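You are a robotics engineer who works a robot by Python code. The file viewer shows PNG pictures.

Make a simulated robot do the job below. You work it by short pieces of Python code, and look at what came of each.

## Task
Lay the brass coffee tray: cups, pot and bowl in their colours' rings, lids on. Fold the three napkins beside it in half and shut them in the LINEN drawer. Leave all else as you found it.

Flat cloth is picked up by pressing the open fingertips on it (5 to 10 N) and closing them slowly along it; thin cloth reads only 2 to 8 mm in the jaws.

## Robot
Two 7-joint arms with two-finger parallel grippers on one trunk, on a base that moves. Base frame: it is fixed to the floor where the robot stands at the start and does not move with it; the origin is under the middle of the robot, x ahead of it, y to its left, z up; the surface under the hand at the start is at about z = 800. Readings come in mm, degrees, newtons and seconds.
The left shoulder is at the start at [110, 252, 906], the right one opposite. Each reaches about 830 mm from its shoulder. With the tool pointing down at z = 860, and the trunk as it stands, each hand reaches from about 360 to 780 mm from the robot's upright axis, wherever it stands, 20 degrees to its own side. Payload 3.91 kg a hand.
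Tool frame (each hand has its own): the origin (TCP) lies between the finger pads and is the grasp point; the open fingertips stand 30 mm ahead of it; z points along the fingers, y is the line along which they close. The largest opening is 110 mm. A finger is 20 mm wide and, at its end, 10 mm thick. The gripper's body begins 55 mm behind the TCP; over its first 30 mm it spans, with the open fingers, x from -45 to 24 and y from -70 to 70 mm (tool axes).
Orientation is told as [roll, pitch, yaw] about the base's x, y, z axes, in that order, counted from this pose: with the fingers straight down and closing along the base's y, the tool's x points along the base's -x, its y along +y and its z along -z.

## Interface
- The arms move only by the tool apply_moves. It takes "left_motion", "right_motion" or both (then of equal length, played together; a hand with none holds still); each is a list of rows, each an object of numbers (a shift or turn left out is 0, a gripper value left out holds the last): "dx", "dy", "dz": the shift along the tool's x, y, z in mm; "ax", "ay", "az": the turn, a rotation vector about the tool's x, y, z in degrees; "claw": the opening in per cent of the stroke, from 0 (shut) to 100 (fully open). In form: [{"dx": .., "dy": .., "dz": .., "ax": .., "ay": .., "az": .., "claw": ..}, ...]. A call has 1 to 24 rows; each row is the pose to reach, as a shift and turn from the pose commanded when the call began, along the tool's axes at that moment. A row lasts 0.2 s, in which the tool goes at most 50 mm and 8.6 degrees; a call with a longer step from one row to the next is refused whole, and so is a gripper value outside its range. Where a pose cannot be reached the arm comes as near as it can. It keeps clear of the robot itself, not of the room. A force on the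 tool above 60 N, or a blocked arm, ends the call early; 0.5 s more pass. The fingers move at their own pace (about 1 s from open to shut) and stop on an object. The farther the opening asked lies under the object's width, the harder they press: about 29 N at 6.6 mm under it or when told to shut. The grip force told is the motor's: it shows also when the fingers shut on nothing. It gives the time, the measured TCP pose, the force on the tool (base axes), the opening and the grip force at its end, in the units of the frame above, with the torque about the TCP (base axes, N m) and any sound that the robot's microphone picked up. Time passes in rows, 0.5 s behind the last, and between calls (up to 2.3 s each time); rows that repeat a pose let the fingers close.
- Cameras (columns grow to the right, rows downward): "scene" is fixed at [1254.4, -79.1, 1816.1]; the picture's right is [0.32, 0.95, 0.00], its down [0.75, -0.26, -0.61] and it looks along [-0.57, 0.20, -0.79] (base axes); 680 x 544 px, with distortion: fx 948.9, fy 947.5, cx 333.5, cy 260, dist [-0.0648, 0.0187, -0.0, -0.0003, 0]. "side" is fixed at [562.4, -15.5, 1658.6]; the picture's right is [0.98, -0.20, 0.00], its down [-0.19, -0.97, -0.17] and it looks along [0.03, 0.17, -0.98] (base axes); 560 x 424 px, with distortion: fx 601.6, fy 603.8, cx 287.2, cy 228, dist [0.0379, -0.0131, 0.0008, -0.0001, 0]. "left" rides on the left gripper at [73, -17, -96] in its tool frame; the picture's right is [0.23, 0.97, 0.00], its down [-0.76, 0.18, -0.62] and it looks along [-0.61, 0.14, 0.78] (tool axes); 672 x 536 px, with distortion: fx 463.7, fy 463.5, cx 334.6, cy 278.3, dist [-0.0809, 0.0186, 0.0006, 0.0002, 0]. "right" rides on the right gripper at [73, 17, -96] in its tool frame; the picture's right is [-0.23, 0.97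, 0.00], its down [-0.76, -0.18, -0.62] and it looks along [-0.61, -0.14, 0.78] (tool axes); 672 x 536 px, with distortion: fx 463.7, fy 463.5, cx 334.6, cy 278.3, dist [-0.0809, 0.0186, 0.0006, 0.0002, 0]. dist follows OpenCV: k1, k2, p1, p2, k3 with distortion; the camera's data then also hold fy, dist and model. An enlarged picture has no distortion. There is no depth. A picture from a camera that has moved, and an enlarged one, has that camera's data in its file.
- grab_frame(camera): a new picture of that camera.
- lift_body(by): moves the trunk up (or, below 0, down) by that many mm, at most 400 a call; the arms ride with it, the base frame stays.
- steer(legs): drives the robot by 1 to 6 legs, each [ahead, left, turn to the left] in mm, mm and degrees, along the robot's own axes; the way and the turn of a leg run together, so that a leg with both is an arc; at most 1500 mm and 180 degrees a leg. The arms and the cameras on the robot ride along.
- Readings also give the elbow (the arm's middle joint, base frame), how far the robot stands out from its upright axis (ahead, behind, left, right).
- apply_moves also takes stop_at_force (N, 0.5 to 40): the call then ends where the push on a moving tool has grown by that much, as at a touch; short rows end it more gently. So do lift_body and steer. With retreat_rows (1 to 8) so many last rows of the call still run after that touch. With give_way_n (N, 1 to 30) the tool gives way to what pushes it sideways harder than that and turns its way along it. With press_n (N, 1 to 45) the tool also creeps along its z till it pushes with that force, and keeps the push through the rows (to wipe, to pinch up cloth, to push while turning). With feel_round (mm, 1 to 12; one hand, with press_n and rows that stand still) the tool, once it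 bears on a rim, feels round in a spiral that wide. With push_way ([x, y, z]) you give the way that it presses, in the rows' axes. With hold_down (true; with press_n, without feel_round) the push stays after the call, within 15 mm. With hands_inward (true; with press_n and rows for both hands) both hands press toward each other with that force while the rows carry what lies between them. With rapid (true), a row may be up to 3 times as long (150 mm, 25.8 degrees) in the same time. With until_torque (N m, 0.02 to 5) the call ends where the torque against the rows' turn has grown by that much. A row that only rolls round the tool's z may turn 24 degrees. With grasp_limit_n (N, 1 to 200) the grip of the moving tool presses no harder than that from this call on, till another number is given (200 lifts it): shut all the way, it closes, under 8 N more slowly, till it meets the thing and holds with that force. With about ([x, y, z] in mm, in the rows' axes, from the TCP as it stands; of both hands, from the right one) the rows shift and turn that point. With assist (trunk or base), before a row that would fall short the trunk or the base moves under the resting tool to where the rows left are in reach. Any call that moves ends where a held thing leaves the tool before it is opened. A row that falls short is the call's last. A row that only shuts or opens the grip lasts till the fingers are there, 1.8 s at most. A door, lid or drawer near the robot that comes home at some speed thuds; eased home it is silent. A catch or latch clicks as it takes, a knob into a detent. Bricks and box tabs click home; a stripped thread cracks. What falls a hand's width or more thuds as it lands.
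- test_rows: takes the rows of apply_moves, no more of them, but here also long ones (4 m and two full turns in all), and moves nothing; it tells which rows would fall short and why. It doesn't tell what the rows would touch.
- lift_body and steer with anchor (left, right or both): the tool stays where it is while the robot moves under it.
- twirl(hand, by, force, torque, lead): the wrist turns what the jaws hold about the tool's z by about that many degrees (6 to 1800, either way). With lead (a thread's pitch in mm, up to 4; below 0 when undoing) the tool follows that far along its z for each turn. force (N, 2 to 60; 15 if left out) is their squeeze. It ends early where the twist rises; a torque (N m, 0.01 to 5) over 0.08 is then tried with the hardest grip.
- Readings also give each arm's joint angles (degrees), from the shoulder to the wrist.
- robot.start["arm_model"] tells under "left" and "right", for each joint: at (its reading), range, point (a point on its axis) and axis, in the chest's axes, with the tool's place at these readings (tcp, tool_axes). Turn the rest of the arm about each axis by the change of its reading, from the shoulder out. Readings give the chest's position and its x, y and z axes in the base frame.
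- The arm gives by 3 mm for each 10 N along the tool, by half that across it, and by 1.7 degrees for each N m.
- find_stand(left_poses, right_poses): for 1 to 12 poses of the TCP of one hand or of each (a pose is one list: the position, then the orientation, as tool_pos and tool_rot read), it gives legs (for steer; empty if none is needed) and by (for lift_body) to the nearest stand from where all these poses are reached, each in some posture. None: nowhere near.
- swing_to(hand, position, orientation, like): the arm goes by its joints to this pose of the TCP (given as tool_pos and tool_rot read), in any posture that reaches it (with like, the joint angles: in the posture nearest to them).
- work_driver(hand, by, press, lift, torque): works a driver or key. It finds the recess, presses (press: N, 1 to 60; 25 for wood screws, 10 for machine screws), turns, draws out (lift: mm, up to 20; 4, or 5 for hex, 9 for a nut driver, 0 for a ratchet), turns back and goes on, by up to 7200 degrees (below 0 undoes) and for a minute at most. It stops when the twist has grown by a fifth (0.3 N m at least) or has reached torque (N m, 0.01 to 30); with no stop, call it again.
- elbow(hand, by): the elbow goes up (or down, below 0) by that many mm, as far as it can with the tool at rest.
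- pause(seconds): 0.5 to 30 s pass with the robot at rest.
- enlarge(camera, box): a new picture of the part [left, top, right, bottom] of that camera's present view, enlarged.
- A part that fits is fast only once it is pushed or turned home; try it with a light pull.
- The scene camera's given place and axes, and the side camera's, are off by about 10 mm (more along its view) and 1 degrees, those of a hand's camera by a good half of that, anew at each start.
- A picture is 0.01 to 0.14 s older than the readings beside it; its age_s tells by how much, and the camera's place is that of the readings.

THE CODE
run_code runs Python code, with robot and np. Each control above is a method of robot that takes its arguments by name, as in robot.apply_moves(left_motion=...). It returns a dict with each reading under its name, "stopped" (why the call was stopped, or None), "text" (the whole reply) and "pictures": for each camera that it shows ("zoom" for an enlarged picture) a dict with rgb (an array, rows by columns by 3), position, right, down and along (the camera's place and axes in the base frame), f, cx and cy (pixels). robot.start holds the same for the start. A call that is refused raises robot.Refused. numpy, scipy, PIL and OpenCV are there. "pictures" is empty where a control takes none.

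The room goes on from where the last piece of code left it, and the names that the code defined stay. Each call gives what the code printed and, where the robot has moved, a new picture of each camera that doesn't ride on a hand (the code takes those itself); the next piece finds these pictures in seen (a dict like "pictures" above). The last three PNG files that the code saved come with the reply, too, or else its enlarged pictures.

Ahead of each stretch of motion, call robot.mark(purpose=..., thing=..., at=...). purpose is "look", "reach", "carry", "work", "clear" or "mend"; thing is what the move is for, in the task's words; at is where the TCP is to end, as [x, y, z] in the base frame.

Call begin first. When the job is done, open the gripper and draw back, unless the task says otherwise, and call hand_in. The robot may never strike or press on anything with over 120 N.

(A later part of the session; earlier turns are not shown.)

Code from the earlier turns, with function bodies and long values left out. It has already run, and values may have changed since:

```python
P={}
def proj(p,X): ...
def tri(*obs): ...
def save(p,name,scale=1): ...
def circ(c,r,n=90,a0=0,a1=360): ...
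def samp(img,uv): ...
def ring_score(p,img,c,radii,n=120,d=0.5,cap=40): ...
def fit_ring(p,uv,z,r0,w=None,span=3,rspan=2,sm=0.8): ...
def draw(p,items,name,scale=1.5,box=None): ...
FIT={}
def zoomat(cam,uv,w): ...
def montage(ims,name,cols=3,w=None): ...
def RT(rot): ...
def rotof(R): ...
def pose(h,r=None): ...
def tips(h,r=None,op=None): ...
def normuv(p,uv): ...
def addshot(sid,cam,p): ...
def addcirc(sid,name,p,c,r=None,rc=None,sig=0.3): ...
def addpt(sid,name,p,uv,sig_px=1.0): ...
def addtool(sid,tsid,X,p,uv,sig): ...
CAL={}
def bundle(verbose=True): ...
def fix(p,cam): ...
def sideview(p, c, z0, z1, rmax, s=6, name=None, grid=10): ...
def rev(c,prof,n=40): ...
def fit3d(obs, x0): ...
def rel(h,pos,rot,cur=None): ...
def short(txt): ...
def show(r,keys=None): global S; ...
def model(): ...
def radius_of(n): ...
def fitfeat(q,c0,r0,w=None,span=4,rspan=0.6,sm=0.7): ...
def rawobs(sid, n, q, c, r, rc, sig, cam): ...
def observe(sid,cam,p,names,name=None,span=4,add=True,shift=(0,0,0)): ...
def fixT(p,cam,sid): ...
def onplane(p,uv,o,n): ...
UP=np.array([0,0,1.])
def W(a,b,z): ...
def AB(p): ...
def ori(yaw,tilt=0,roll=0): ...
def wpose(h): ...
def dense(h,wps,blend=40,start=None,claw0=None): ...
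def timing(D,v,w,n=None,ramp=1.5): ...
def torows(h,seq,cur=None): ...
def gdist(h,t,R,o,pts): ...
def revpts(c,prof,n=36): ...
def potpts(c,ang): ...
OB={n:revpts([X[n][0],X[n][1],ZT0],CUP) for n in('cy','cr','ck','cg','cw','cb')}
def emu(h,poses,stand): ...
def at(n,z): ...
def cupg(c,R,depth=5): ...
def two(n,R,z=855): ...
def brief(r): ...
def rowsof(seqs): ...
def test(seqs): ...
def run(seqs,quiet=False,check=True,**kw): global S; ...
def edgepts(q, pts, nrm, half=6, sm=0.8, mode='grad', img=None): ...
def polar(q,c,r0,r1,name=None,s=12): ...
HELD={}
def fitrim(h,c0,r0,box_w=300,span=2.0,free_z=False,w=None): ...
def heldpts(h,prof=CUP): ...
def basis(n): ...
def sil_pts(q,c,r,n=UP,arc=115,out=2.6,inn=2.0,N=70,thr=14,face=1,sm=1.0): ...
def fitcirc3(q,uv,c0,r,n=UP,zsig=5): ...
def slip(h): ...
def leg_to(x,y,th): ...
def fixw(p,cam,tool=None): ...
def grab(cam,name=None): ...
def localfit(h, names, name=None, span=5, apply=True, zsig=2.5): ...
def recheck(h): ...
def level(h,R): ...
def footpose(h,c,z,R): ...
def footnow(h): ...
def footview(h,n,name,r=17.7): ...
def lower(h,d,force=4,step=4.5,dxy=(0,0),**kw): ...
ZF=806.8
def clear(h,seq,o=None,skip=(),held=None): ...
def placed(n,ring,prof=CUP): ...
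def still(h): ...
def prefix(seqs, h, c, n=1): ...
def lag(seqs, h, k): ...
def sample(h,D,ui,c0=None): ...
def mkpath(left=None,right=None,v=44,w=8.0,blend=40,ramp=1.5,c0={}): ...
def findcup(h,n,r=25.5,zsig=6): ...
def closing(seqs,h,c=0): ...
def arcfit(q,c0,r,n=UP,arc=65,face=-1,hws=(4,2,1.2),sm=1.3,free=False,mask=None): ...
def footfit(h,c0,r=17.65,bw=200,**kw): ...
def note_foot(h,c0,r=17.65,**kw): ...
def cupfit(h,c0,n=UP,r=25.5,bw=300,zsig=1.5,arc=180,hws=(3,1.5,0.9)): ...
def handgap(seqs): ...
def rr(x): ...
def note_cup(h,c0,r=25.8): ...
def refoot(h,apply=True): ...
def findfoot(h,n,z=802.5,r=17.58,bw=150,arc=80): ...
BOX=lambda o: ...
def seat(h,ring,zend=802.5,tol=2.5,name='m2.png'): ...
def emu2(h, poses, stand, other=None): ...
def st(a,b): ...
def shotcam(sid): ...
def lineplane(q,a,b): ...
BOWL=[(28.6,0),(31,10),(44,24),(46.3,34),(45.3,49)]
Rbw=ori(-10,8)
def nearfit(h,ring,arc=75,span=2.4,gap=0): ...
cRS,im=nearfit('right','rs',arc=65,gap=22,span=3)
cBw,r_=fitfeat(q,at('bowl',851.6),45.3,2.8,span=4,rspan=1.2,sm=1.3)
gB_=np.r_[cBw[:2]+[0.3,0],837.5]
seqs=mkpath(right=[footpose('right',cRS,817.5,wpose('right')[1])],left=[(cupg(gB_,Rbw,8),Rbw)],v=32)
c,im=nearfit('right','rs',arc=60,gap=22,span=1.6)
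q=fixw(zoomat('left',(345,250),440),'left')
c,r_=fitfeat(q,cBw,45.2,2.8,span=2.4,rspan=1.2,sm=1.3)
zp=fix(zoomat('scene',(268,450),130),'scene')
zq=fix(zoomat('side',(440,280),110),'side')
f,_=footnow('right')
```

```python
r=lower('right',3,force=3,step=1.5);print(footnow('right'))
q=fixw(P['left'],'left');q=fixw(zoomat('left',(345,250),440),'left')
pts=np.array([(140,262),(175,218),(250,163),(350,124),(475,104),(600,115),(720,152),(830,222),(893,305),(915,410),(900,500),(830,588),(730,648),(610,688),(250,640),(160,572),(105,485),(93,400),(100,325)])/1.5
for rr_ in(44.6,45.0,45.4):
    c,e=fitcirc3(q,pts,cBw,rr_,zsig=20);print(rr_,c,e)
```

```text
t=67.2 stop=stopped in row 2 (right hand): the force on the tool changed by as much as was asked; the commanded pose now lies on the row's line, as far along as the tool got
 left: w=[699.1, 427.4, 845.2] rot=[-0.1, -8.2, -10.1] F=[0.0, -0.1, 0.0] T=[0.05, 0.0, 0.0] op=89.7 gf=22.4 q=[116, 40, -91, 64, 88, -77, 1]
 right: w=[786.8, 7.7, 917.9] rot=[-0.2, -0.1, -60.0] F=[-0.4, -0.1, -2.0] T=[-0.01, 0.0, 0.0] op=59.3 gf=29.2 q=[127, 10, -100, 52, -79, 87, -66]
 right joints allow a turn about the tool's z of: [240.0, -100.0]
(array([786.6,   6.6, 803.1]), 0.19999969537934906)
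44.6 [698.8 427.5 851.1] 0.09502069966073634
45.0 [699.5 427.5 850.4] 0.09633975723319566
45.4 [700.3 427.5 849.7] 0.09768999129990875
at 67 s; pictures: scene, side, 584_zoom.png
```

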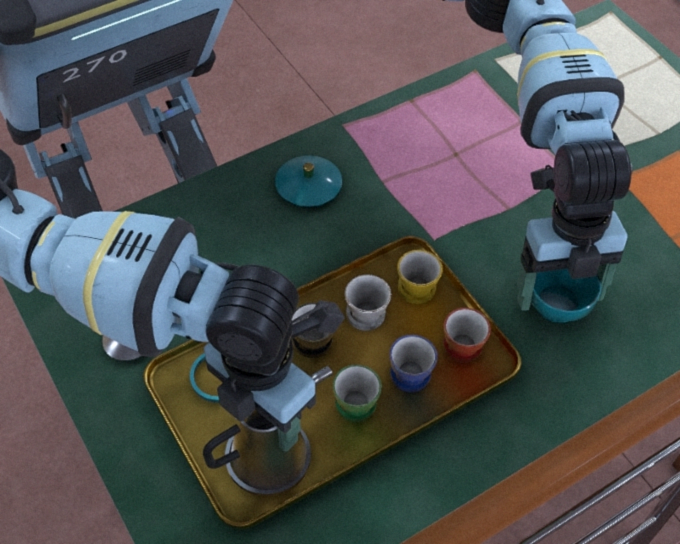

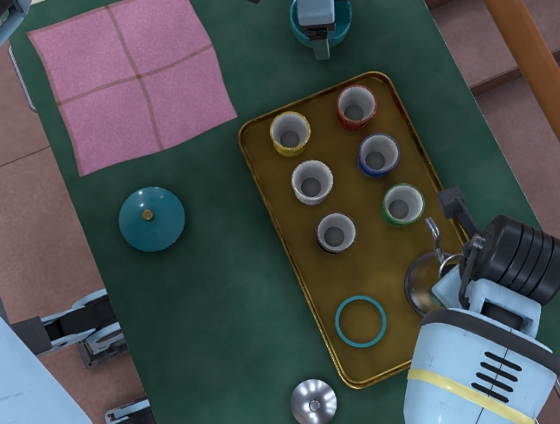

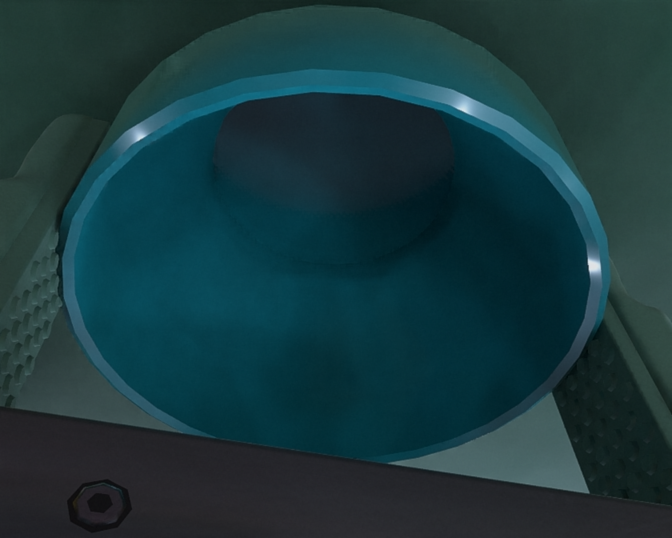

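```python
t,R=wpose('left');f=np.array([700.2,427.4,801.5])
HELD['left']=dict(foot=R.T@(f-t),up=R.T@UP,ref=P['left']['rgb'].copy(),rim=R.T@(f+[0,0,49]-t),rf=28.6);print(HELD['left']['rim'])
OB['pot']=potpts([*CAL['X']['rs'][:2],ZF],105)
tr,Rr=wpose('right');Rlp=ori(-20,0)
seqs=mkpath(right=[(tr+[0,0,75],Rr,76),(at('lp',1000)+[60,20,0],ori(-35,0),60),(at('lp',915),Rlp,44)],blend=50,c0={'right':76})
seqs=prefix(seqs,'right',76);print(len(seqs['right']),clear('right',seqs['right']))
robot.mark(purpose='reach',thing='lid of the pot',at=at('lp',858).tolist())
r=run(seqs);grab('right')
q=fixw(P['right'],'right');qz=fixw(zoomat('right',proj(q,at('lp',820))[0],200),'right')
cl_,r_=fitfeat(qz,CAL['X']['lp'],31.6,None,span=5,rspan=0.8,sm=1.3);print(cl_-CAL['X']['lp'],r_)
zq=fix(FIT['scene','lp'][0],'scene');zl=fix(FIT['scene','lb'][0],'scene')
montage([draw(qz,[circ(cl_,r_,40)],None,1),sideview(qz,cl_,790,870,40,7)],'m1.png',2)
montage([sideview(zq,CAL['X']['lp'],790,860,40,8),sideview(zl,CAL['X']['lb'],790,860,40,8)],'m2.png',2)
```

```text
[-1.8  0.2 -5.1]
11 {'pot': (7, 'fin-', 0)}
t=70.2 stop=None
 left: w=[698.9, 427.3, 845.2] rot=[-0.1, -8.2, -10.1] F=[-0.1, -0.5, -0.2] T=[0.06, 0.05, -0.01] op=89.7 gf=22.6 q=[116, 40, -91, 64, 88, -77, 2]
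 right: w=[580.6, -115.1, 913.3] rot=[0.3, -0.4, -20.0] F=[-0.4, 0.1, 0.2] T=[-0.02, -0.04, -0.01] op=45.5 gf=0.2 q=[132, 45, -100, 123, -85, 84, -70]
 right joints allow a turn about the tool's z of: [240.0, -100.0]
[-2.1 -1.1  0. ] 31.587550395773228
at 70 s; pictures: scene, side, m1.png, m2.png
```

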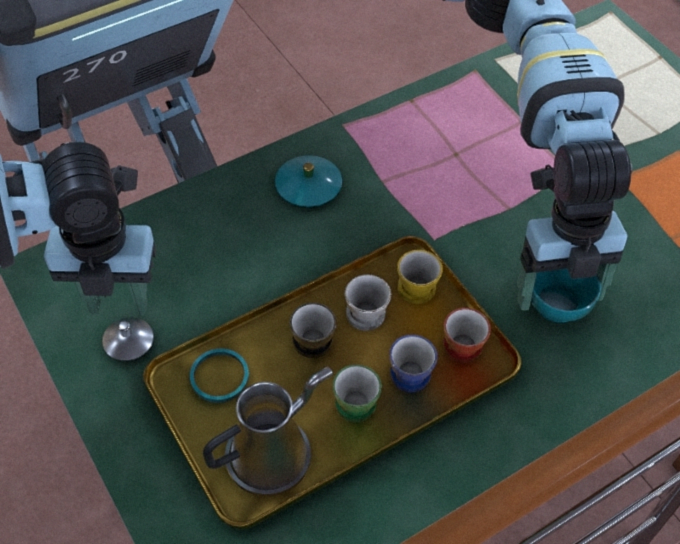

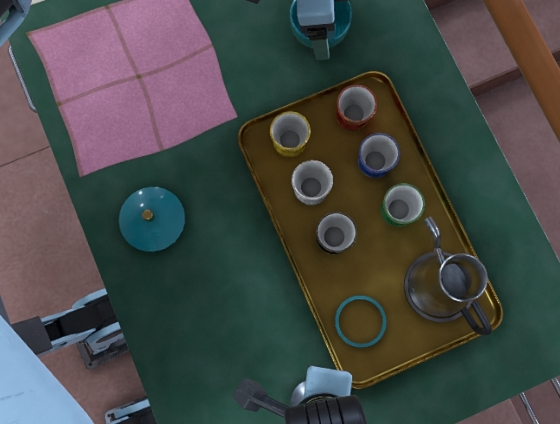

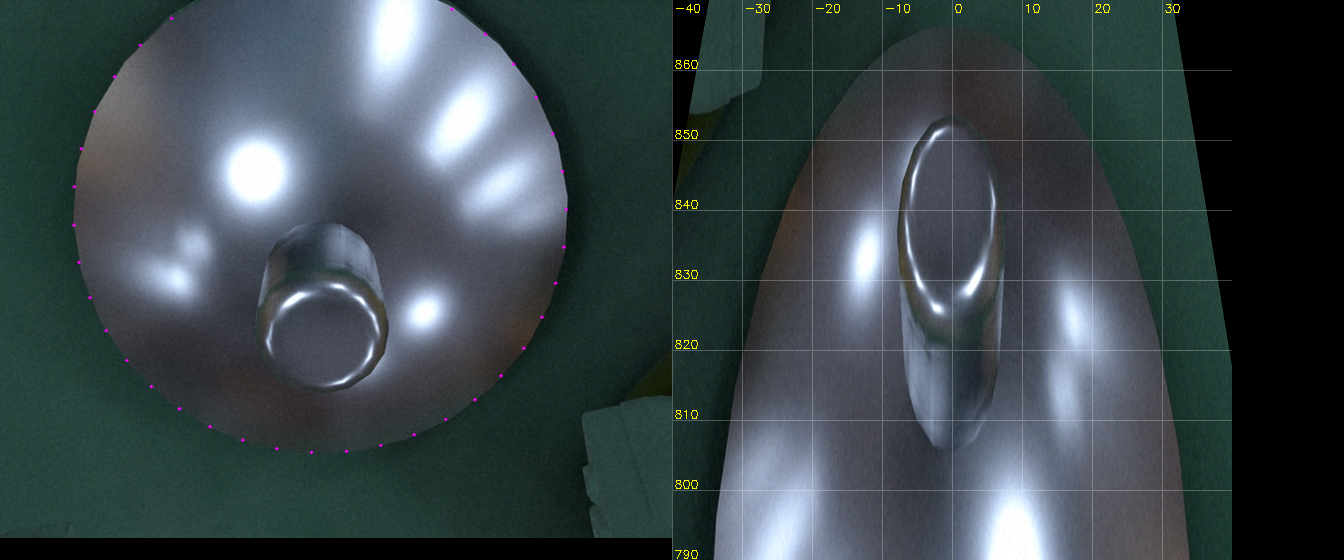

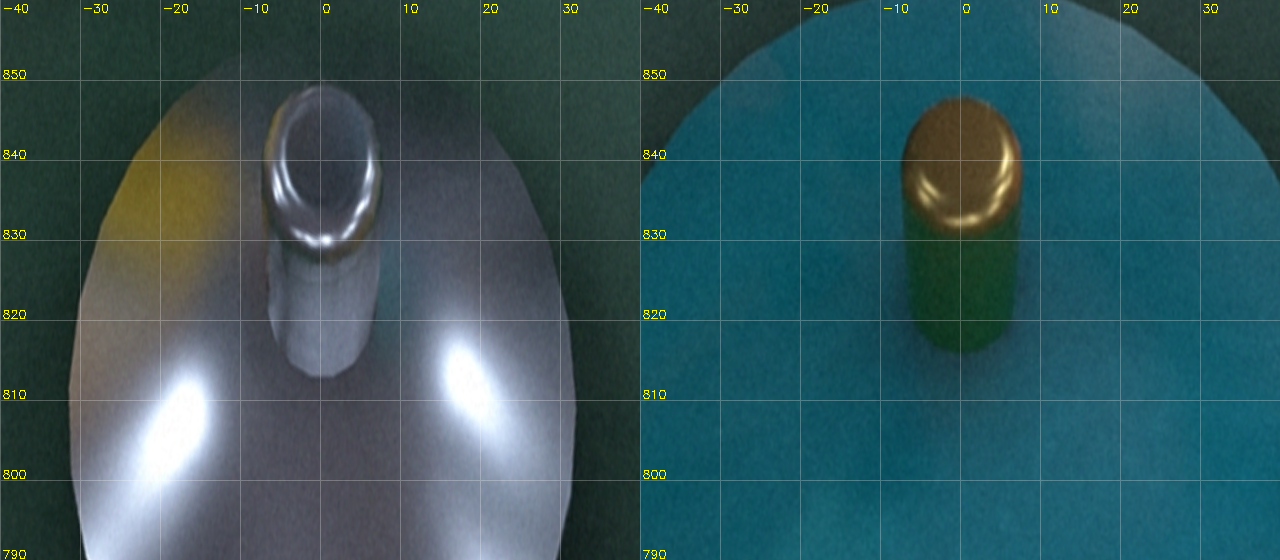

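```python
gl=np.r_[cl_[:2],856.0]
seqs=mkpath(right=[(gl,Rlp,36)],v=30)
r=run(closing(seqs,'right'),grasp_limit_n=20);grab('right')
q=fixw(P['right'],'right');qz=fixw(zoomat('right',proj(q,cl_)[0],280),'right')
c,r_,e,im=arcfit(qz,cl_,31.6,arc=110,hws=(2.5,1.2,0.8),free=True);print(c,r_,e);save(im,'m1.png',1.3)
```

```text
t=72.7 stop=None
 left: w=[699.0, 427.4, 845.2] rot=[-0.1, -8.2, -10.1] F=[0.0, -0.2, -0.1] T=[0.05, 0.02, 0.0] op=89.7 gf=22.5 q=[116, 40, -91, 64, 88, -77, 2]
 right: w=[577.7, -116.2, 856.7] rot=[-0.3, 0.2, -20.0] F=[-0.3, -0.4, 0.3] T=[0.02, -0.05, -0.01] op=14.3 gf=16.8 q=[125, 44, -103, 122, -92, 80, -69]
 right joints allow a turn about the tool's z of: [240.0, -100.0]
[ 577.3 -116.6  810.4] 31.485603467282694 0.05088835741154357
at 73 s; pictures: scene, side, m1.png
```

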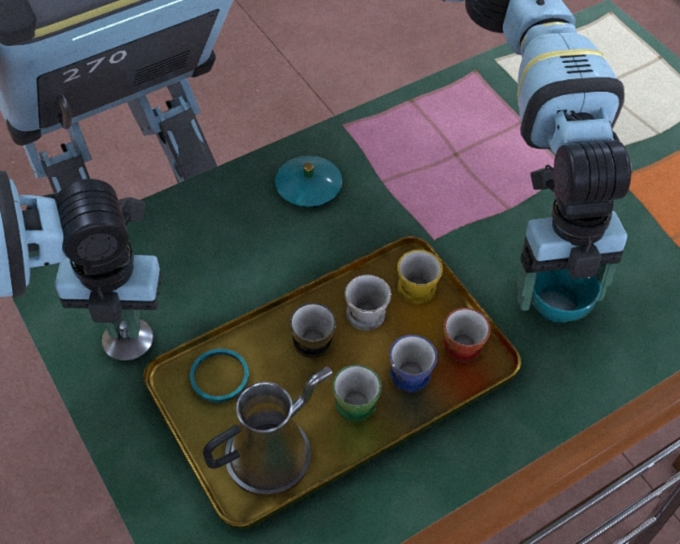

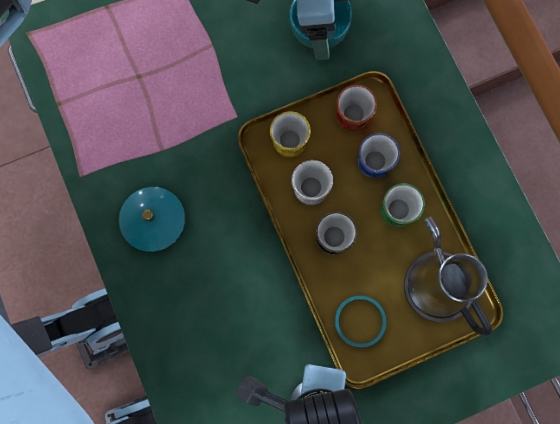

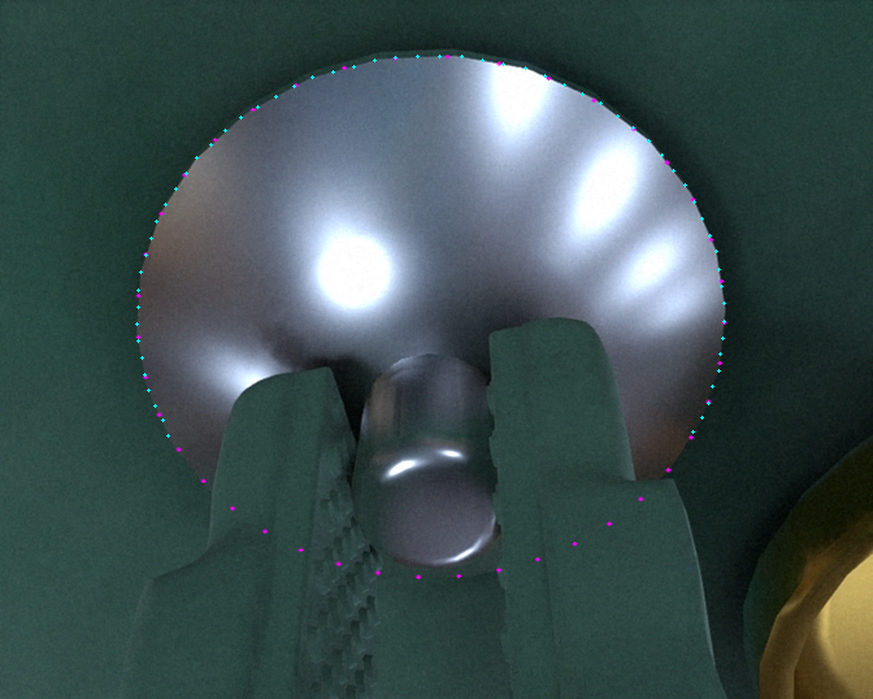

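```python
t,R=wpose('right');e_=np.array([577.5,-116.6,810.0]);LID=[(26,0),(26,6),(31.6,6),(31.6,8),(7,21),(7,38)]
HELD['right']=dict(foot=R.T@(e_-[0,0,8]-t),up=R.T@UP,ref=P['right']['rgb'].copy(),rim=R.T@(e_-t),rf=26);del OB['lp'],OB['bowl']
tl,Rl=wpose('left');pbw,Rpbw=footpose('left',CAL['X']['rt'],868,ori(-15,8))
seqs=mkpath(left=[(tl+[0,0,80],Rl),(pbw+[-45,150,16],ori(-13,8)),(pbw,Rpbw)],right=[(t+[0,0,70],R),(W(690,-385,1000),R)],blend=60,v=42)
print(len(seqs['left']),clear('left',seqs['left'],held=heldpts('left',BOWL)),clear('right',seqs['right'],held=heldpts('right',LID)),handgap(seqs),clear('left',[(footpose('left',CAL['X']['rt'],807,Rpbw)[0],Rpbw,104)]))
robot.mark(purpose='carry',thing='bowl',at=at('rt',850).tolist())
r=run(seqs);grab('left');grab('right')
montage([HELD['left']['ref'],draw(fixw(P['left'],'left'),model(),None,1)],'m1.png',2)
```

```text
14 {'cy': (30, 'held', 5), 'cr': (30, 'held', 4), 'cw': (30, 'held', 6), 'ck': (25, 'held', 10)} {} [409, 407, 378, 341, 305, 270, 237, 206, 179, 153, 122, 93, 66, 56] {'ck': (31, 'fin+', 0)}
t=75.9 stop=None
 left: w=[666.1, -20.0, 912.1] rot=[0.0, -8.2, -15.1] F=[0.5, -0.1, -1.4] T=[0.04, 0.05, 0.0] op=89.7 gf=23.2 q=[123, -3, -90, 73, 86, -85, 48]
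 right: w=[757.8, -223.1, 999.2] rot=[0.1, 0.2, -20.0] F=[-0.4, -0.1, -0.5] T=[0.01, -0.06, 0.01] op=14.3 gf=16.8 q=[136, 47, -97, 84, -80, 95, -111]
 left joints allow a turn about the tool's z of: [220.0, -120.0]
 right joints allow a turn about the tool's z of: [290.0, -60.0]
at 76 s; pictures: scene, side, m1.png
```

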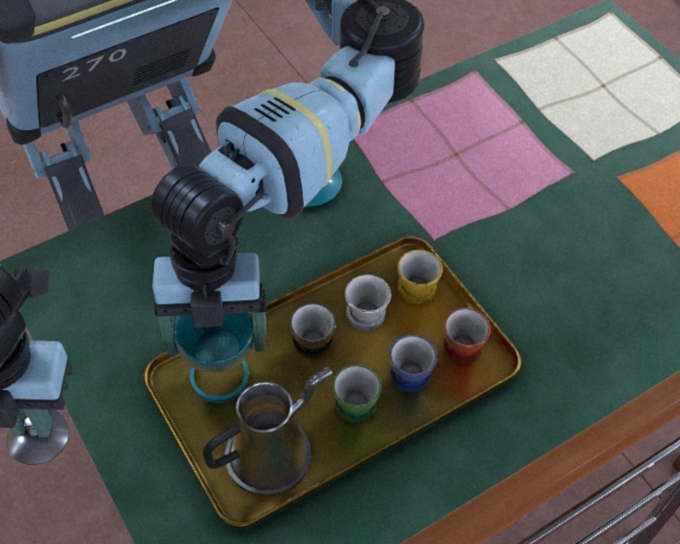

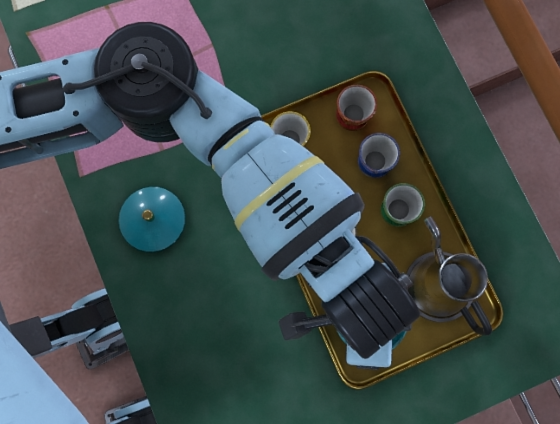

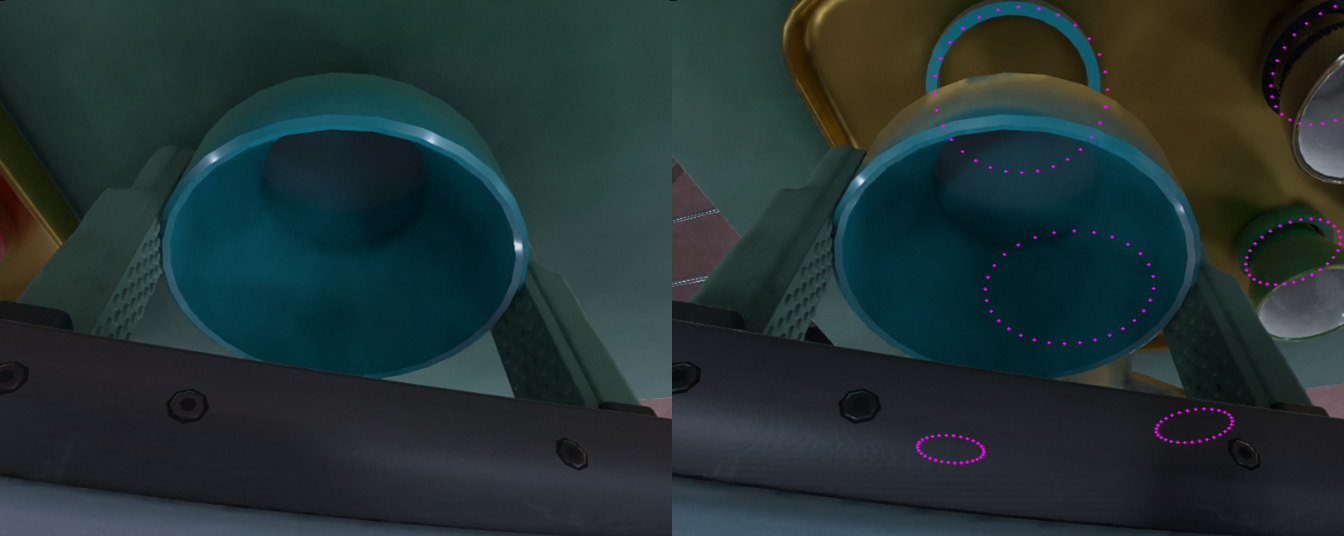

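```python
localfit('left',['rt'],'m1.png',span=6,zsig=1.5)
seqs=mkpath(left=[footpose('left',CAL['X']['rt'],817.5,wpose('left')[1])],v=32)
r=run(seqs);grab('left');f,l=footnow('left');print(f-CAL['X']['rt'],l)
zp=fix(zoomat('scene',(219,365),120),'scene')
im=draw(zp,[circ(CAL['X']['rt'],30.8,40),(circ(f,28.6,40),(0,255,255)),(circ(f+[0,0,49],45.3,40),(255,255,0))],None,1)
montage([im,draw(fixw(P['left'],'left'),[circ(CAL['X']['rt'],35.27,40)],None,1)],'m2.png',2)
```

```text
left local shift [1.32, 3.04, 1.12] res [0.0, -0.0, -0.3, 0.7]
 OFF left [-2.1, 1.4, -2.0]
t=77.0 stop=None
 left: w=[665.2, -19.4, 860.9] rot=[0.0, -8.2, -15.1] F=[0.7, -0.3, -1.1] T=[0.06, 0.08, 0.0] op=89.7 gf=22.7 q=[118, -3, -93, 73, 82, -81, 49]
 right: w=[757.9, -223.2, 999.0] rot=[0.1, 0.2, -20.0] F=[-0.4, -0.1, -0.5] T=[0.0, -0.06, 0.01] op=14.3 gf=16.5 q=[136, 47, -97, 84, -80, 95, -111]
 left joints allow a turn about the tool's z of: [220.0, -120.0]
[-0.5  0.3  3.6] 0.09897762282564083
at 77 s; pictures: scene, side, m1.png, m2.png
```

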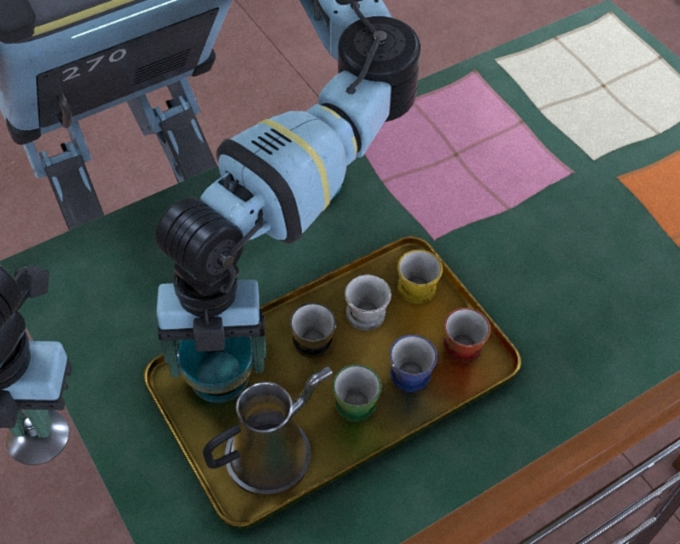

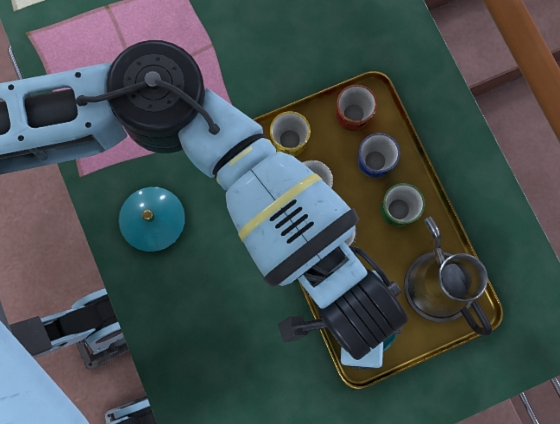

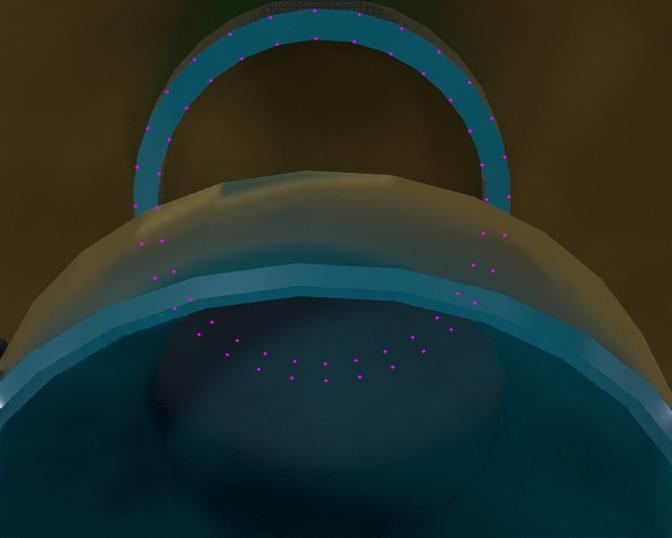

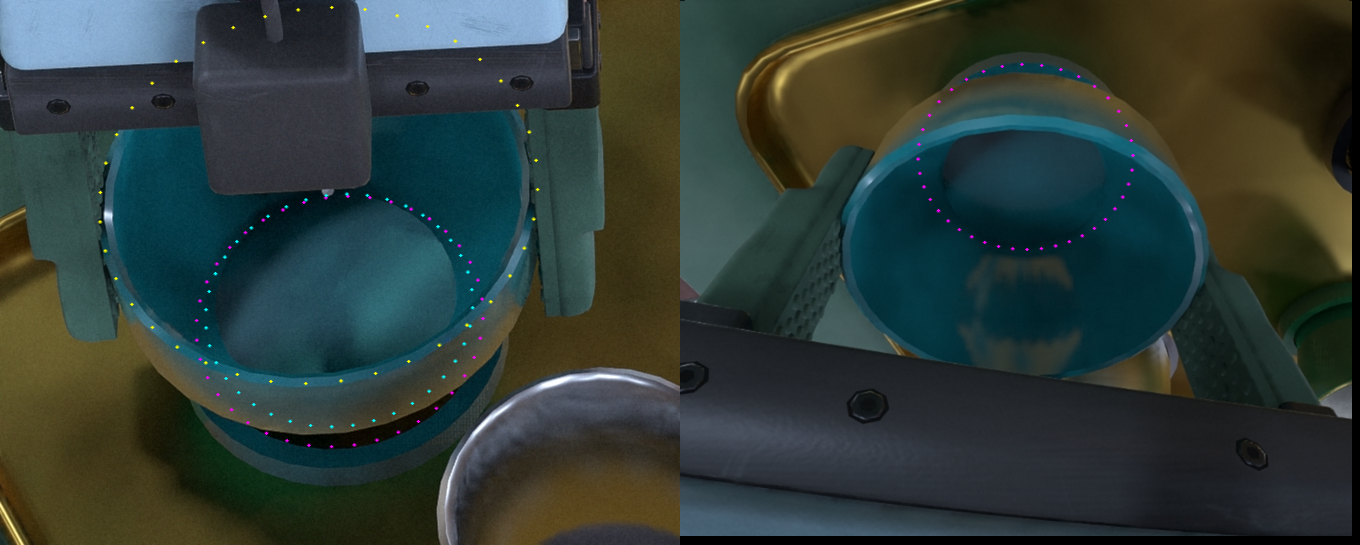

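```python
f,_=footnow('left');r=lower('left',f[2]-801.5,dxy=(0.1,-0.3));print(footnow('left'))
zp=fix(zoomat('scene',(264,410),110),'scene');zq=fix(zoomat('side',(462,280),95),'side')
cp_=at('rs',ZF+122.7)
c1,r1,e1,im1=arcfit(zp,cp_,30.2,arc=179,hws=(2.5,1.2,0.8),free=True);c2,r2,e2,im2=arcfit(zq,cp_,30.2,arc=179,hws=(2.5,1.2,0.8),free=True);print(c1,r1,c2,r2)
print(tri((zp,proj(zp,c1)[0]),(zq,proj(zq,c2)[0])))
montage([im1,im2],'m1.png',2)
```

```text
t=78.5 stop=stopped in row 4 (left hand): the force on the tool changed by as much as was asked; the commanded pose now lies on the row's line, as far along as the tool got
 left: w=[665.7, -20.5, 849.7] rot=[0.0, -8.3, -15.1] F=[0.5, -0.3, 0.1] T=[0.04, 0.03, 0.01] op=89.7 gf=22.5 q=[116, -3, -93, 72, 81, -80, 49]
 right: w=[757.7, -223.3, 999.0] rot=[0.1, 0.2, -20.0] F=[-0.3, -0.2, -0.5] T=[0.01, -0.04, -0.01] op=14.3 gf=16.7 q=[136, 47, -97, 84, -80, 95, -111]
 left joints allow a turn about the tool's z of: [220.0, -120.0]
(array([666.8, -20.5, 806. ]), 0.14069149220175522)
[787.7   8.  929.5] 29.570827031808616 [787.3   7.6 929.5] 29.62812156237606
(array([787.5,   7.8, 929.1]), [0.2, 0.2])
at 78 s; pictures: scene, side, m1.png
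```

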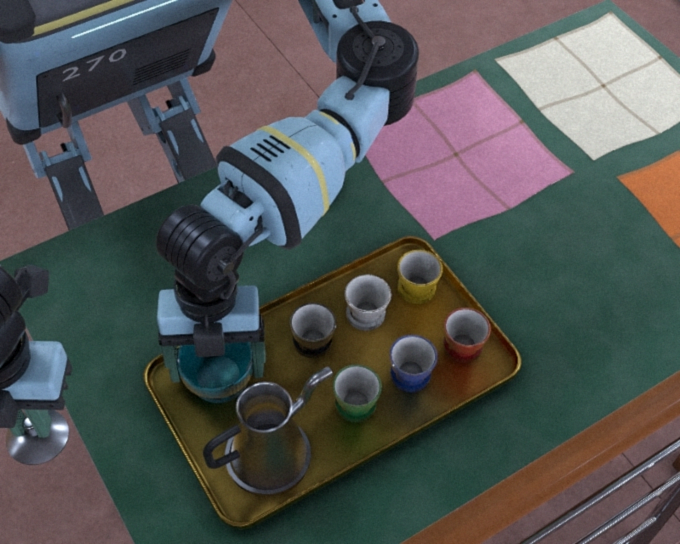

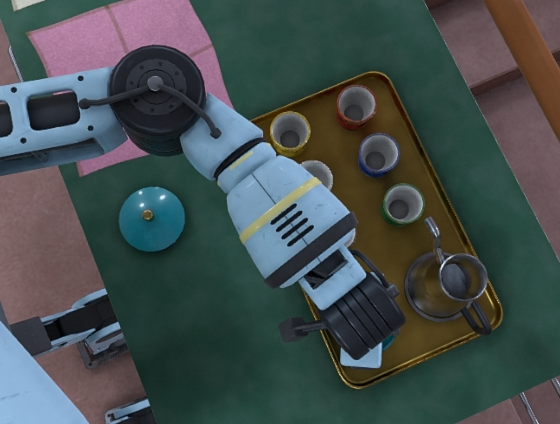

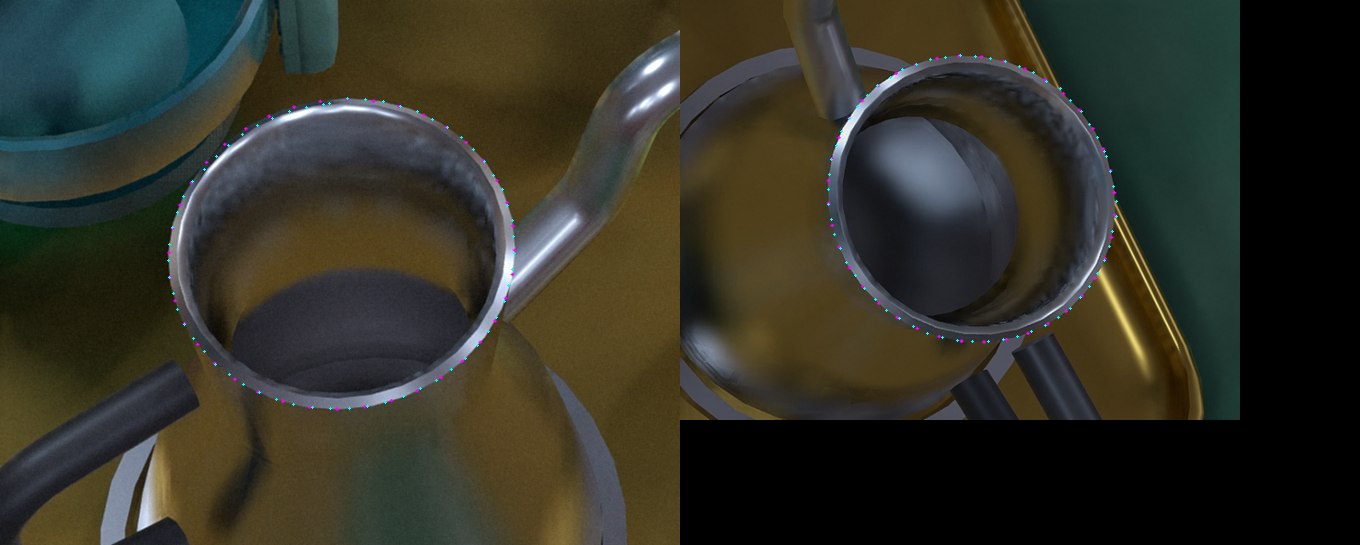

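```python
PR=np.array([787.5,7.8,929.2]);placed('bowl','rt',BOWL)
tl,Rl=wpose('left');Rlb=ori(5,0)
pl_,Rpl=footpose('right',PR,968,ori(-20,0))
seqs=mkpath(left=[(tl+[-8,0,75],Rl,104),(at('lb',925),Rlb,44)],right=[(pl_,Rpl)],blend=50,c0={'left':104})
seqs=prefix(lag(seqs,'right',3),'left',104)
print(len(seqs['left']),clear('left',seqs['left']),clear('right',seqs['right'],held=heldpts('right',LID)),handgap(seqs));print(test(seqs))
```

```text
15 {'ck': (32, 'fin+', 0), 'bowl': (5, 'tip+', 1)} {'pot': (33, 'held', 11)} [59, 58, 58, 79, 105, 125, 147, 171, 197, 224, 248, 253, 248, 243, 241]
every row is in reach
at 78 s; pictures: scene, side
```

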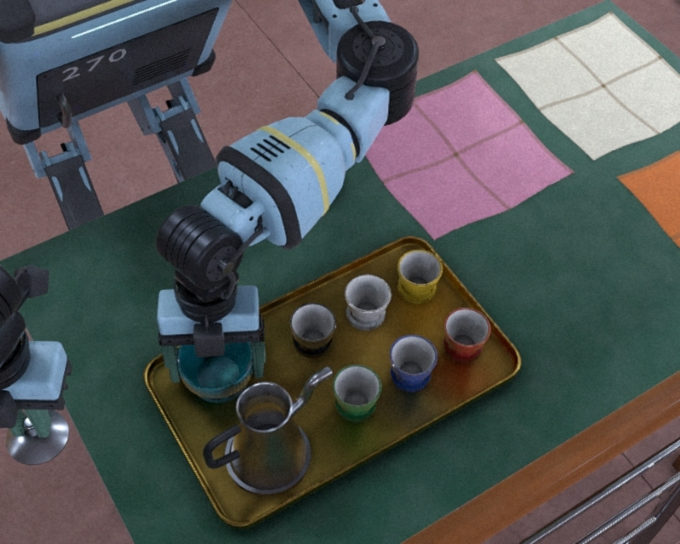

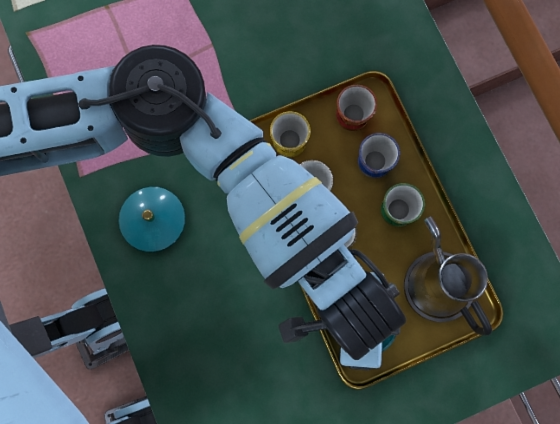

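```python
robot.mark(purpose='carry',thing='lid of the pot (right hand), reach for the lid of the bowl (left hand)',at=(PR+[0,0,48]).tolist())
r=run(seqs);grab('left');grab('right')
t,R=wpose('right');e0=t+R@HELD['right']['rim']
q=fixw(P['right'],'right');qz=fixw(zoomat('right',(335,130),320),'right')
c,r_,e,im=arcfit(qz,e0,31.55,arc=110,hws=(1.5,0.8));print('lid in hand',c-e0,e)
c1,r1,e1,im1=arcfit(qz,PR,29.6,arc=85,hws=(3,1.2,0.8));print('pot rim',c1-PR,e1)
zp=fix(zoomat('scene',(264,390),110),'scene')
c2,r2,e2,im2=arcfit(zp,e0,31.6,arc=100,hws=(3,1.2,0.8));print('scene lid',c2-e0,e2)
montage([im1,im2],'m1.png',2)
q=fixw(P['left'],'left');qz=fixw(zoomat('left',proj(q,CAL['X']['lb'])[0],280),'left')
clb,r_,e,im=arcfit(qz,CAL['X']['lb'],47.6,arc=179,hws=(6,2,0.8),free=True);print('bowl lid',clb-CAL['X']['lb'],r_,e);save(im,'m2.png')
```

```text
t=82.5 stop=None
 left: w=[401.5, 181.4, 925.3] rot=[0.0, 0.2, 4.9] F=[0.5, -0.4, -0.1] T=[0.07, 0.06, -0.01] op=43.9 gf=0.1 q=[123, 44, -85, 142, 96, -92, 90]
 right: w=[787.5, 8.9, 1023.0] rot=[-0.5, 0.1, -20.0] F=[-0.3, 0.1, -0.5] T=[-0.02, -0.04, -0.01] op=14.3 gf=16.6 q=[134, 7, -94, 44, -79, 98, -109]
 left joints allow a turn about the tool's z of: [260.0, -80.0]
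 right joints allow a turn about the tool's z of: [280.0, -60.0]
lid in hand [-0.  -0.1  0. ] 0.05771035314667827
pot rim [-0.6  0.4  0. ] 0.05527600356319873
scene lid [ 0.2 -0.5  0. ] 0.05069418753305932
bowl lid [-3.3  3.3  0. ] 46.96662754612198 0.0964076185573498
at 83 s; pictures: scene, side, m1.png, m2.png
```

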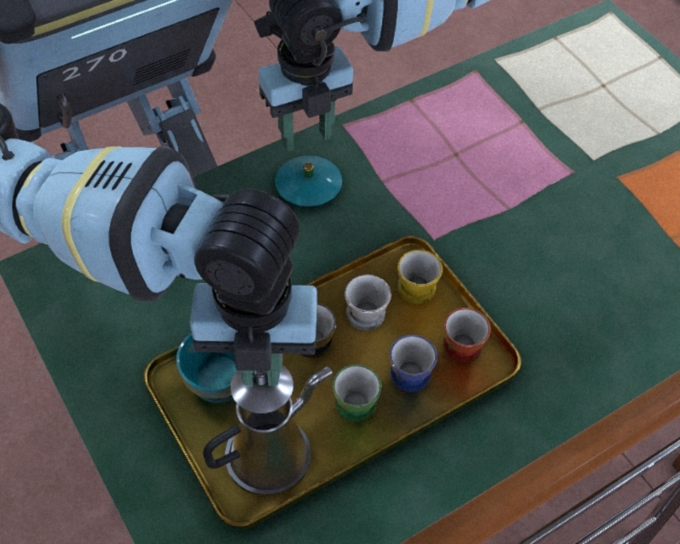

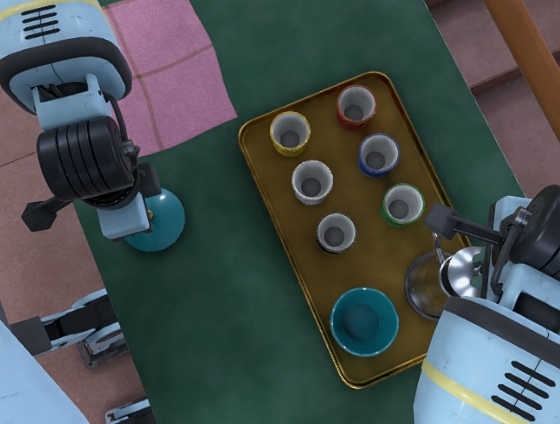

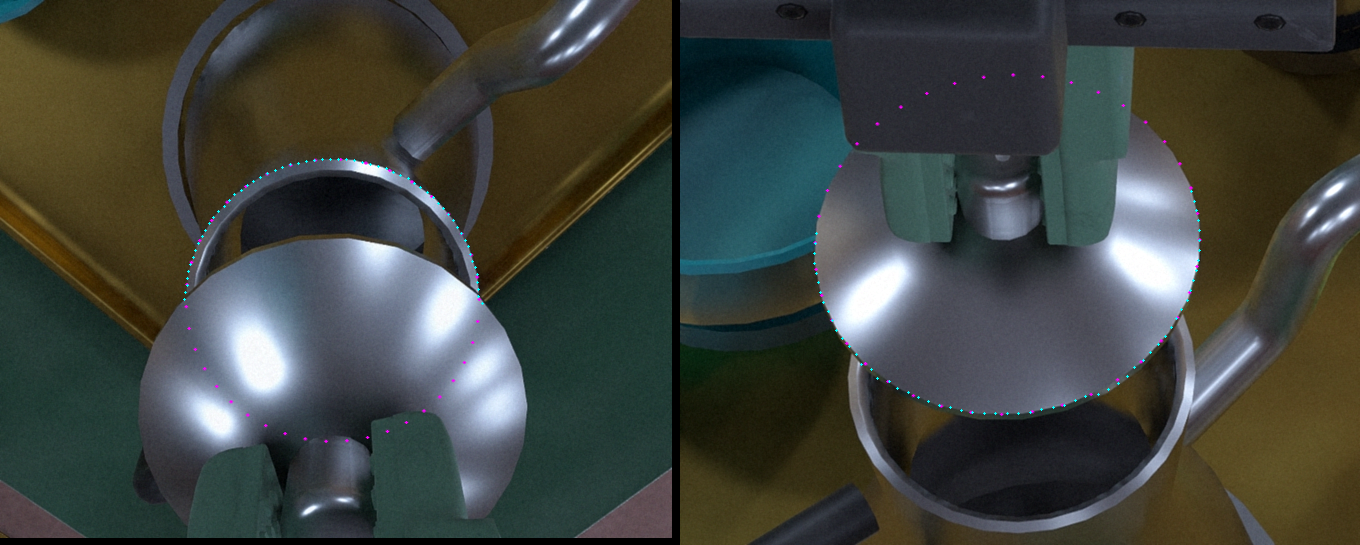

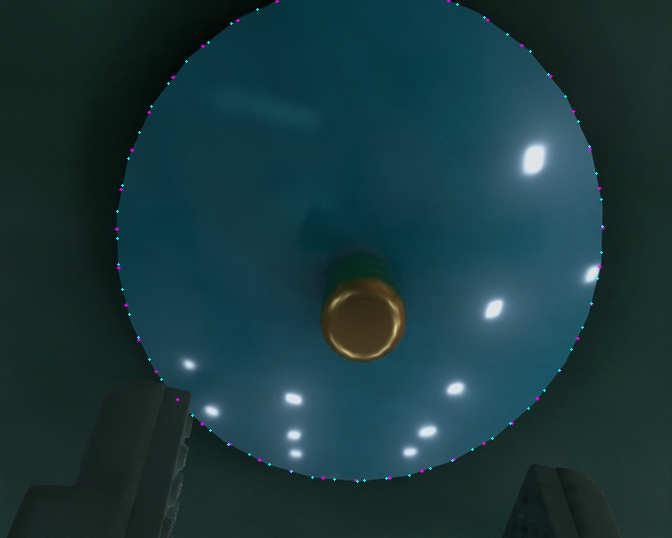

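```python
tgt=PR+[-0.4,0.45,0];glb=np.array([399.3,184.3,854.6])
seqs=mkpath(right=[footpose('right',tgt,933,wpose('right')[1])],left=[(glb,Rlb,36)],v=30)
r=run(closing(seqs,'left'),grasp_limit_n=20);grab('left');grab('right')
f,l=footnow('right');t,R=wpose('right');e0=t+R@HELD['right']['rim']
zp=fix(zoomat('scene',(264,400),110),'scene');c2,r2,e2,im2=arcfit(zp,e0,31.6,arc=100,hws=(2,1.2,0.8));print('scene lid-pot',c2-PR,'model',f-tgt,l)
q=fixw(P['left'],'left');c0=np.r_[glb[:2],808.5];qz=fixw(zoomat('left',proj(q,c0)[0],380),'left')
clb,r_,e,im=arcfit(qz,c0,47.5,arc=120,hws=(3,1.5,0.8),free=True);print('bowl lid',clb-c0,r_,e)
montage([im2,im],'m1.png',2)
d=(tgt-f)[:2]*0.5+(PR-c2)[:2]*0.4;print(d)
if np.linalg.norm(d)<1.5:
    r=lower('right',f[2]-919,dxy=d,step=3.5);print(footnow('right'))
```

```text
t=84.5 stop=None
 left: w=[399.4, 183.8, 854.3] rot=[-0.2, -0.1, 5.2] F=[0.3, 0.3, 0.4] T=[0.02, 0.01, -0.01] op=14.6 gf=12.9 q=[114, 45, -94, 143, 81, -88, 90]
 right: w=[787.6, 8.1, 987.1] rot=[0.1, 0.2, -20.1] F=[-0.4, -0.2, -0.3] T=[0.02, -0.04, 0.0] op=14.3 gf=16.2 q=[130, 9, -94, 48, -80, 94, -107]
 left joints allow a turn about the tool's z of: [260.0, -80.0]
 right joints allow a turn about the tool's z of: [280.0, -60.0]
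scene lid-pot [ 0.5 -0.4 11.2] model [ 0.4 -0.2  3.2] 0.39999756305361805
bowl lid [ 0.  -0.7  0. ] 47.180540358792484 0.09753711184328695
[-0.4  0.3]
t=86.1 stop=stopped in row 4 (right hand): the force on the tool changed by as much as was asked; the commanded pose now lies on the row's line, as far along as the tool got
 left: w=[399.3, 183.8, 854.2] rot=[-0.3, -0.1, 5.2] F=[0.3, 0.0, 0.4] T=[0.02, 0.02, -0.01] op=14.6 gf=15.6 q=[114, 45, -94, 143, 80, -88, 90]
 right: w=[788.0, 8.1, 977.2] rot=[0.1, 0.1, -20.0] F=[-0.2, -0.3, 0.2] T=[0.01, -0.05, 0.0] op=14.3 gf=16.4 q=[130, 9, -95, 49, -81, 94, -107]
 right joints allow a turn about the tool's z of: [280.0, -60.0]
(array([788. ,   8. , 922.5]), 0.41230918345420603)
at 86 s; pictures: scene, side, m1.png
```

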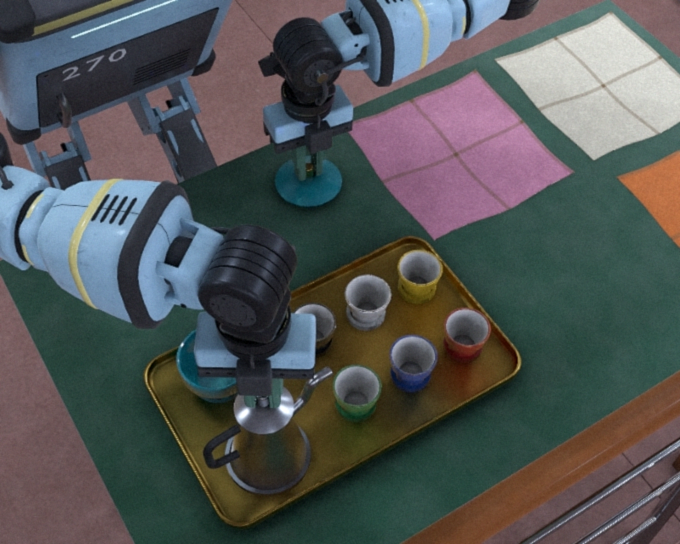

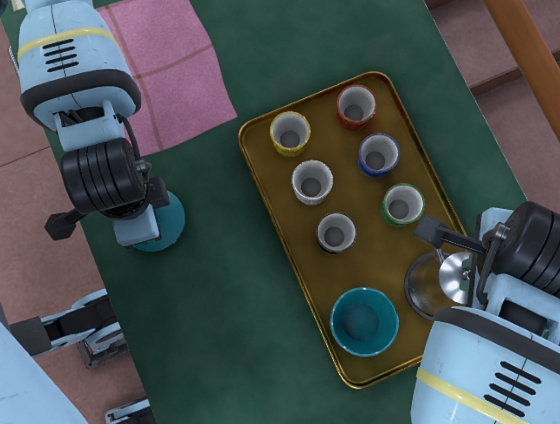

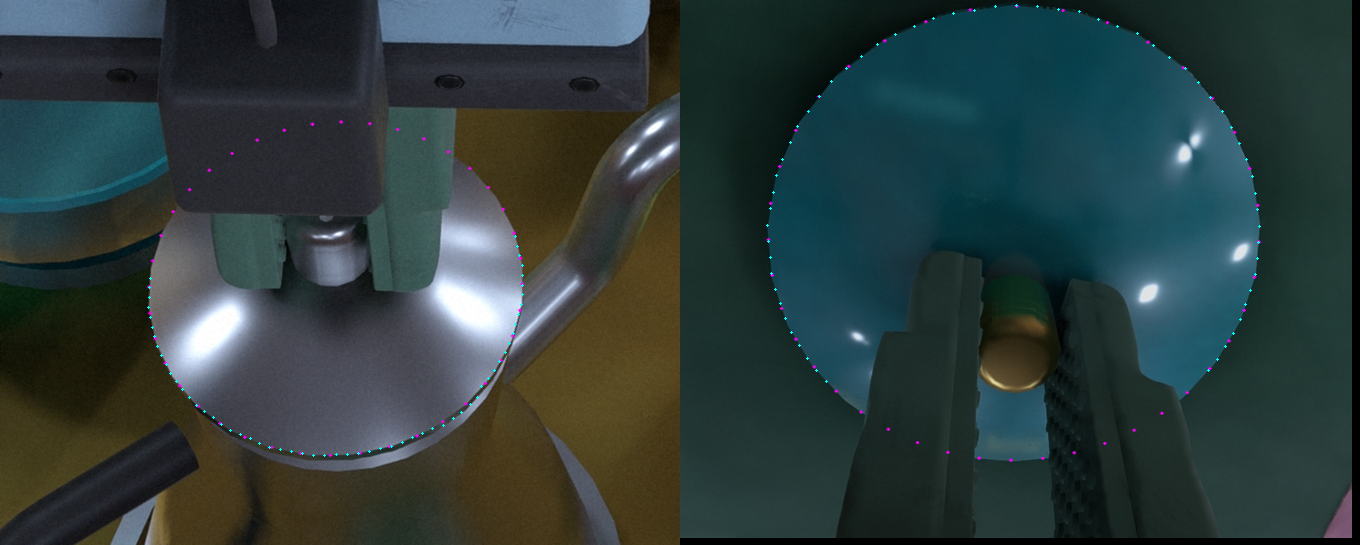

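```python
zq=fix(zoomat('side',(364,322),100),'side');c2,r2,e2,im2=arcfit(zq,at('rt',ZF+49),45.3,arc=179,hws=(2.5,1.2,0.8),free=True);print('bowl rim (side)',c2,r2,e2)
BR=c2.copy()
t,R=wpose('left');e_=np.array([399.7,183.7,807.7]);LIDB=[(41,0),(41,6),(47.5,6),(47.5,8),(7,21),(7,38)]
HELD['left']=dict(foot=R.T@(e_-[0,0,8]-t),up=R.T@UP,ref=P['left']['rgb'].copy(),rim=R.T@(e_-t),rf=41);del OB['lb']
OB['potlid']=revpts([*PR[:2],922.5],LID)
tr,Rr=wpose('right');plb,Rplb=footpose('left',BR,900,ori(-15,0))
seqs=mkpath(right=[(tr+[0,0,50],Rr,36),(W(600,-400,1040),ori(5,0),70)],left=[(t+[5,0,80],R),(plb,Rplb)],blend=45,c0={'right':36})
seqs=prefix(lag(seqs,'left',1),'right',36)
print(len(seqs['left']),clear('left',seqs['left'],held=heldpts('left',LIDB)),clear('right',seqs['right']),handgap(seqs));print(test(seqs))
```

```text
bowl rim (side) [666.7 -21.3 855.8] 45.431316437214065 0.0504365617397049
13 {'bowl': (39, 'held', 9)} {'pot': (17, 'tip+', 0), 'potlid': (8, 'tip-', 0)} [246, 246, 245, 237, 208, 173, 146, 132, 130, 118, 115, 98, 88]
every row is in reach
at 86 s; pictures: scene, side, 631_zoom.png
```

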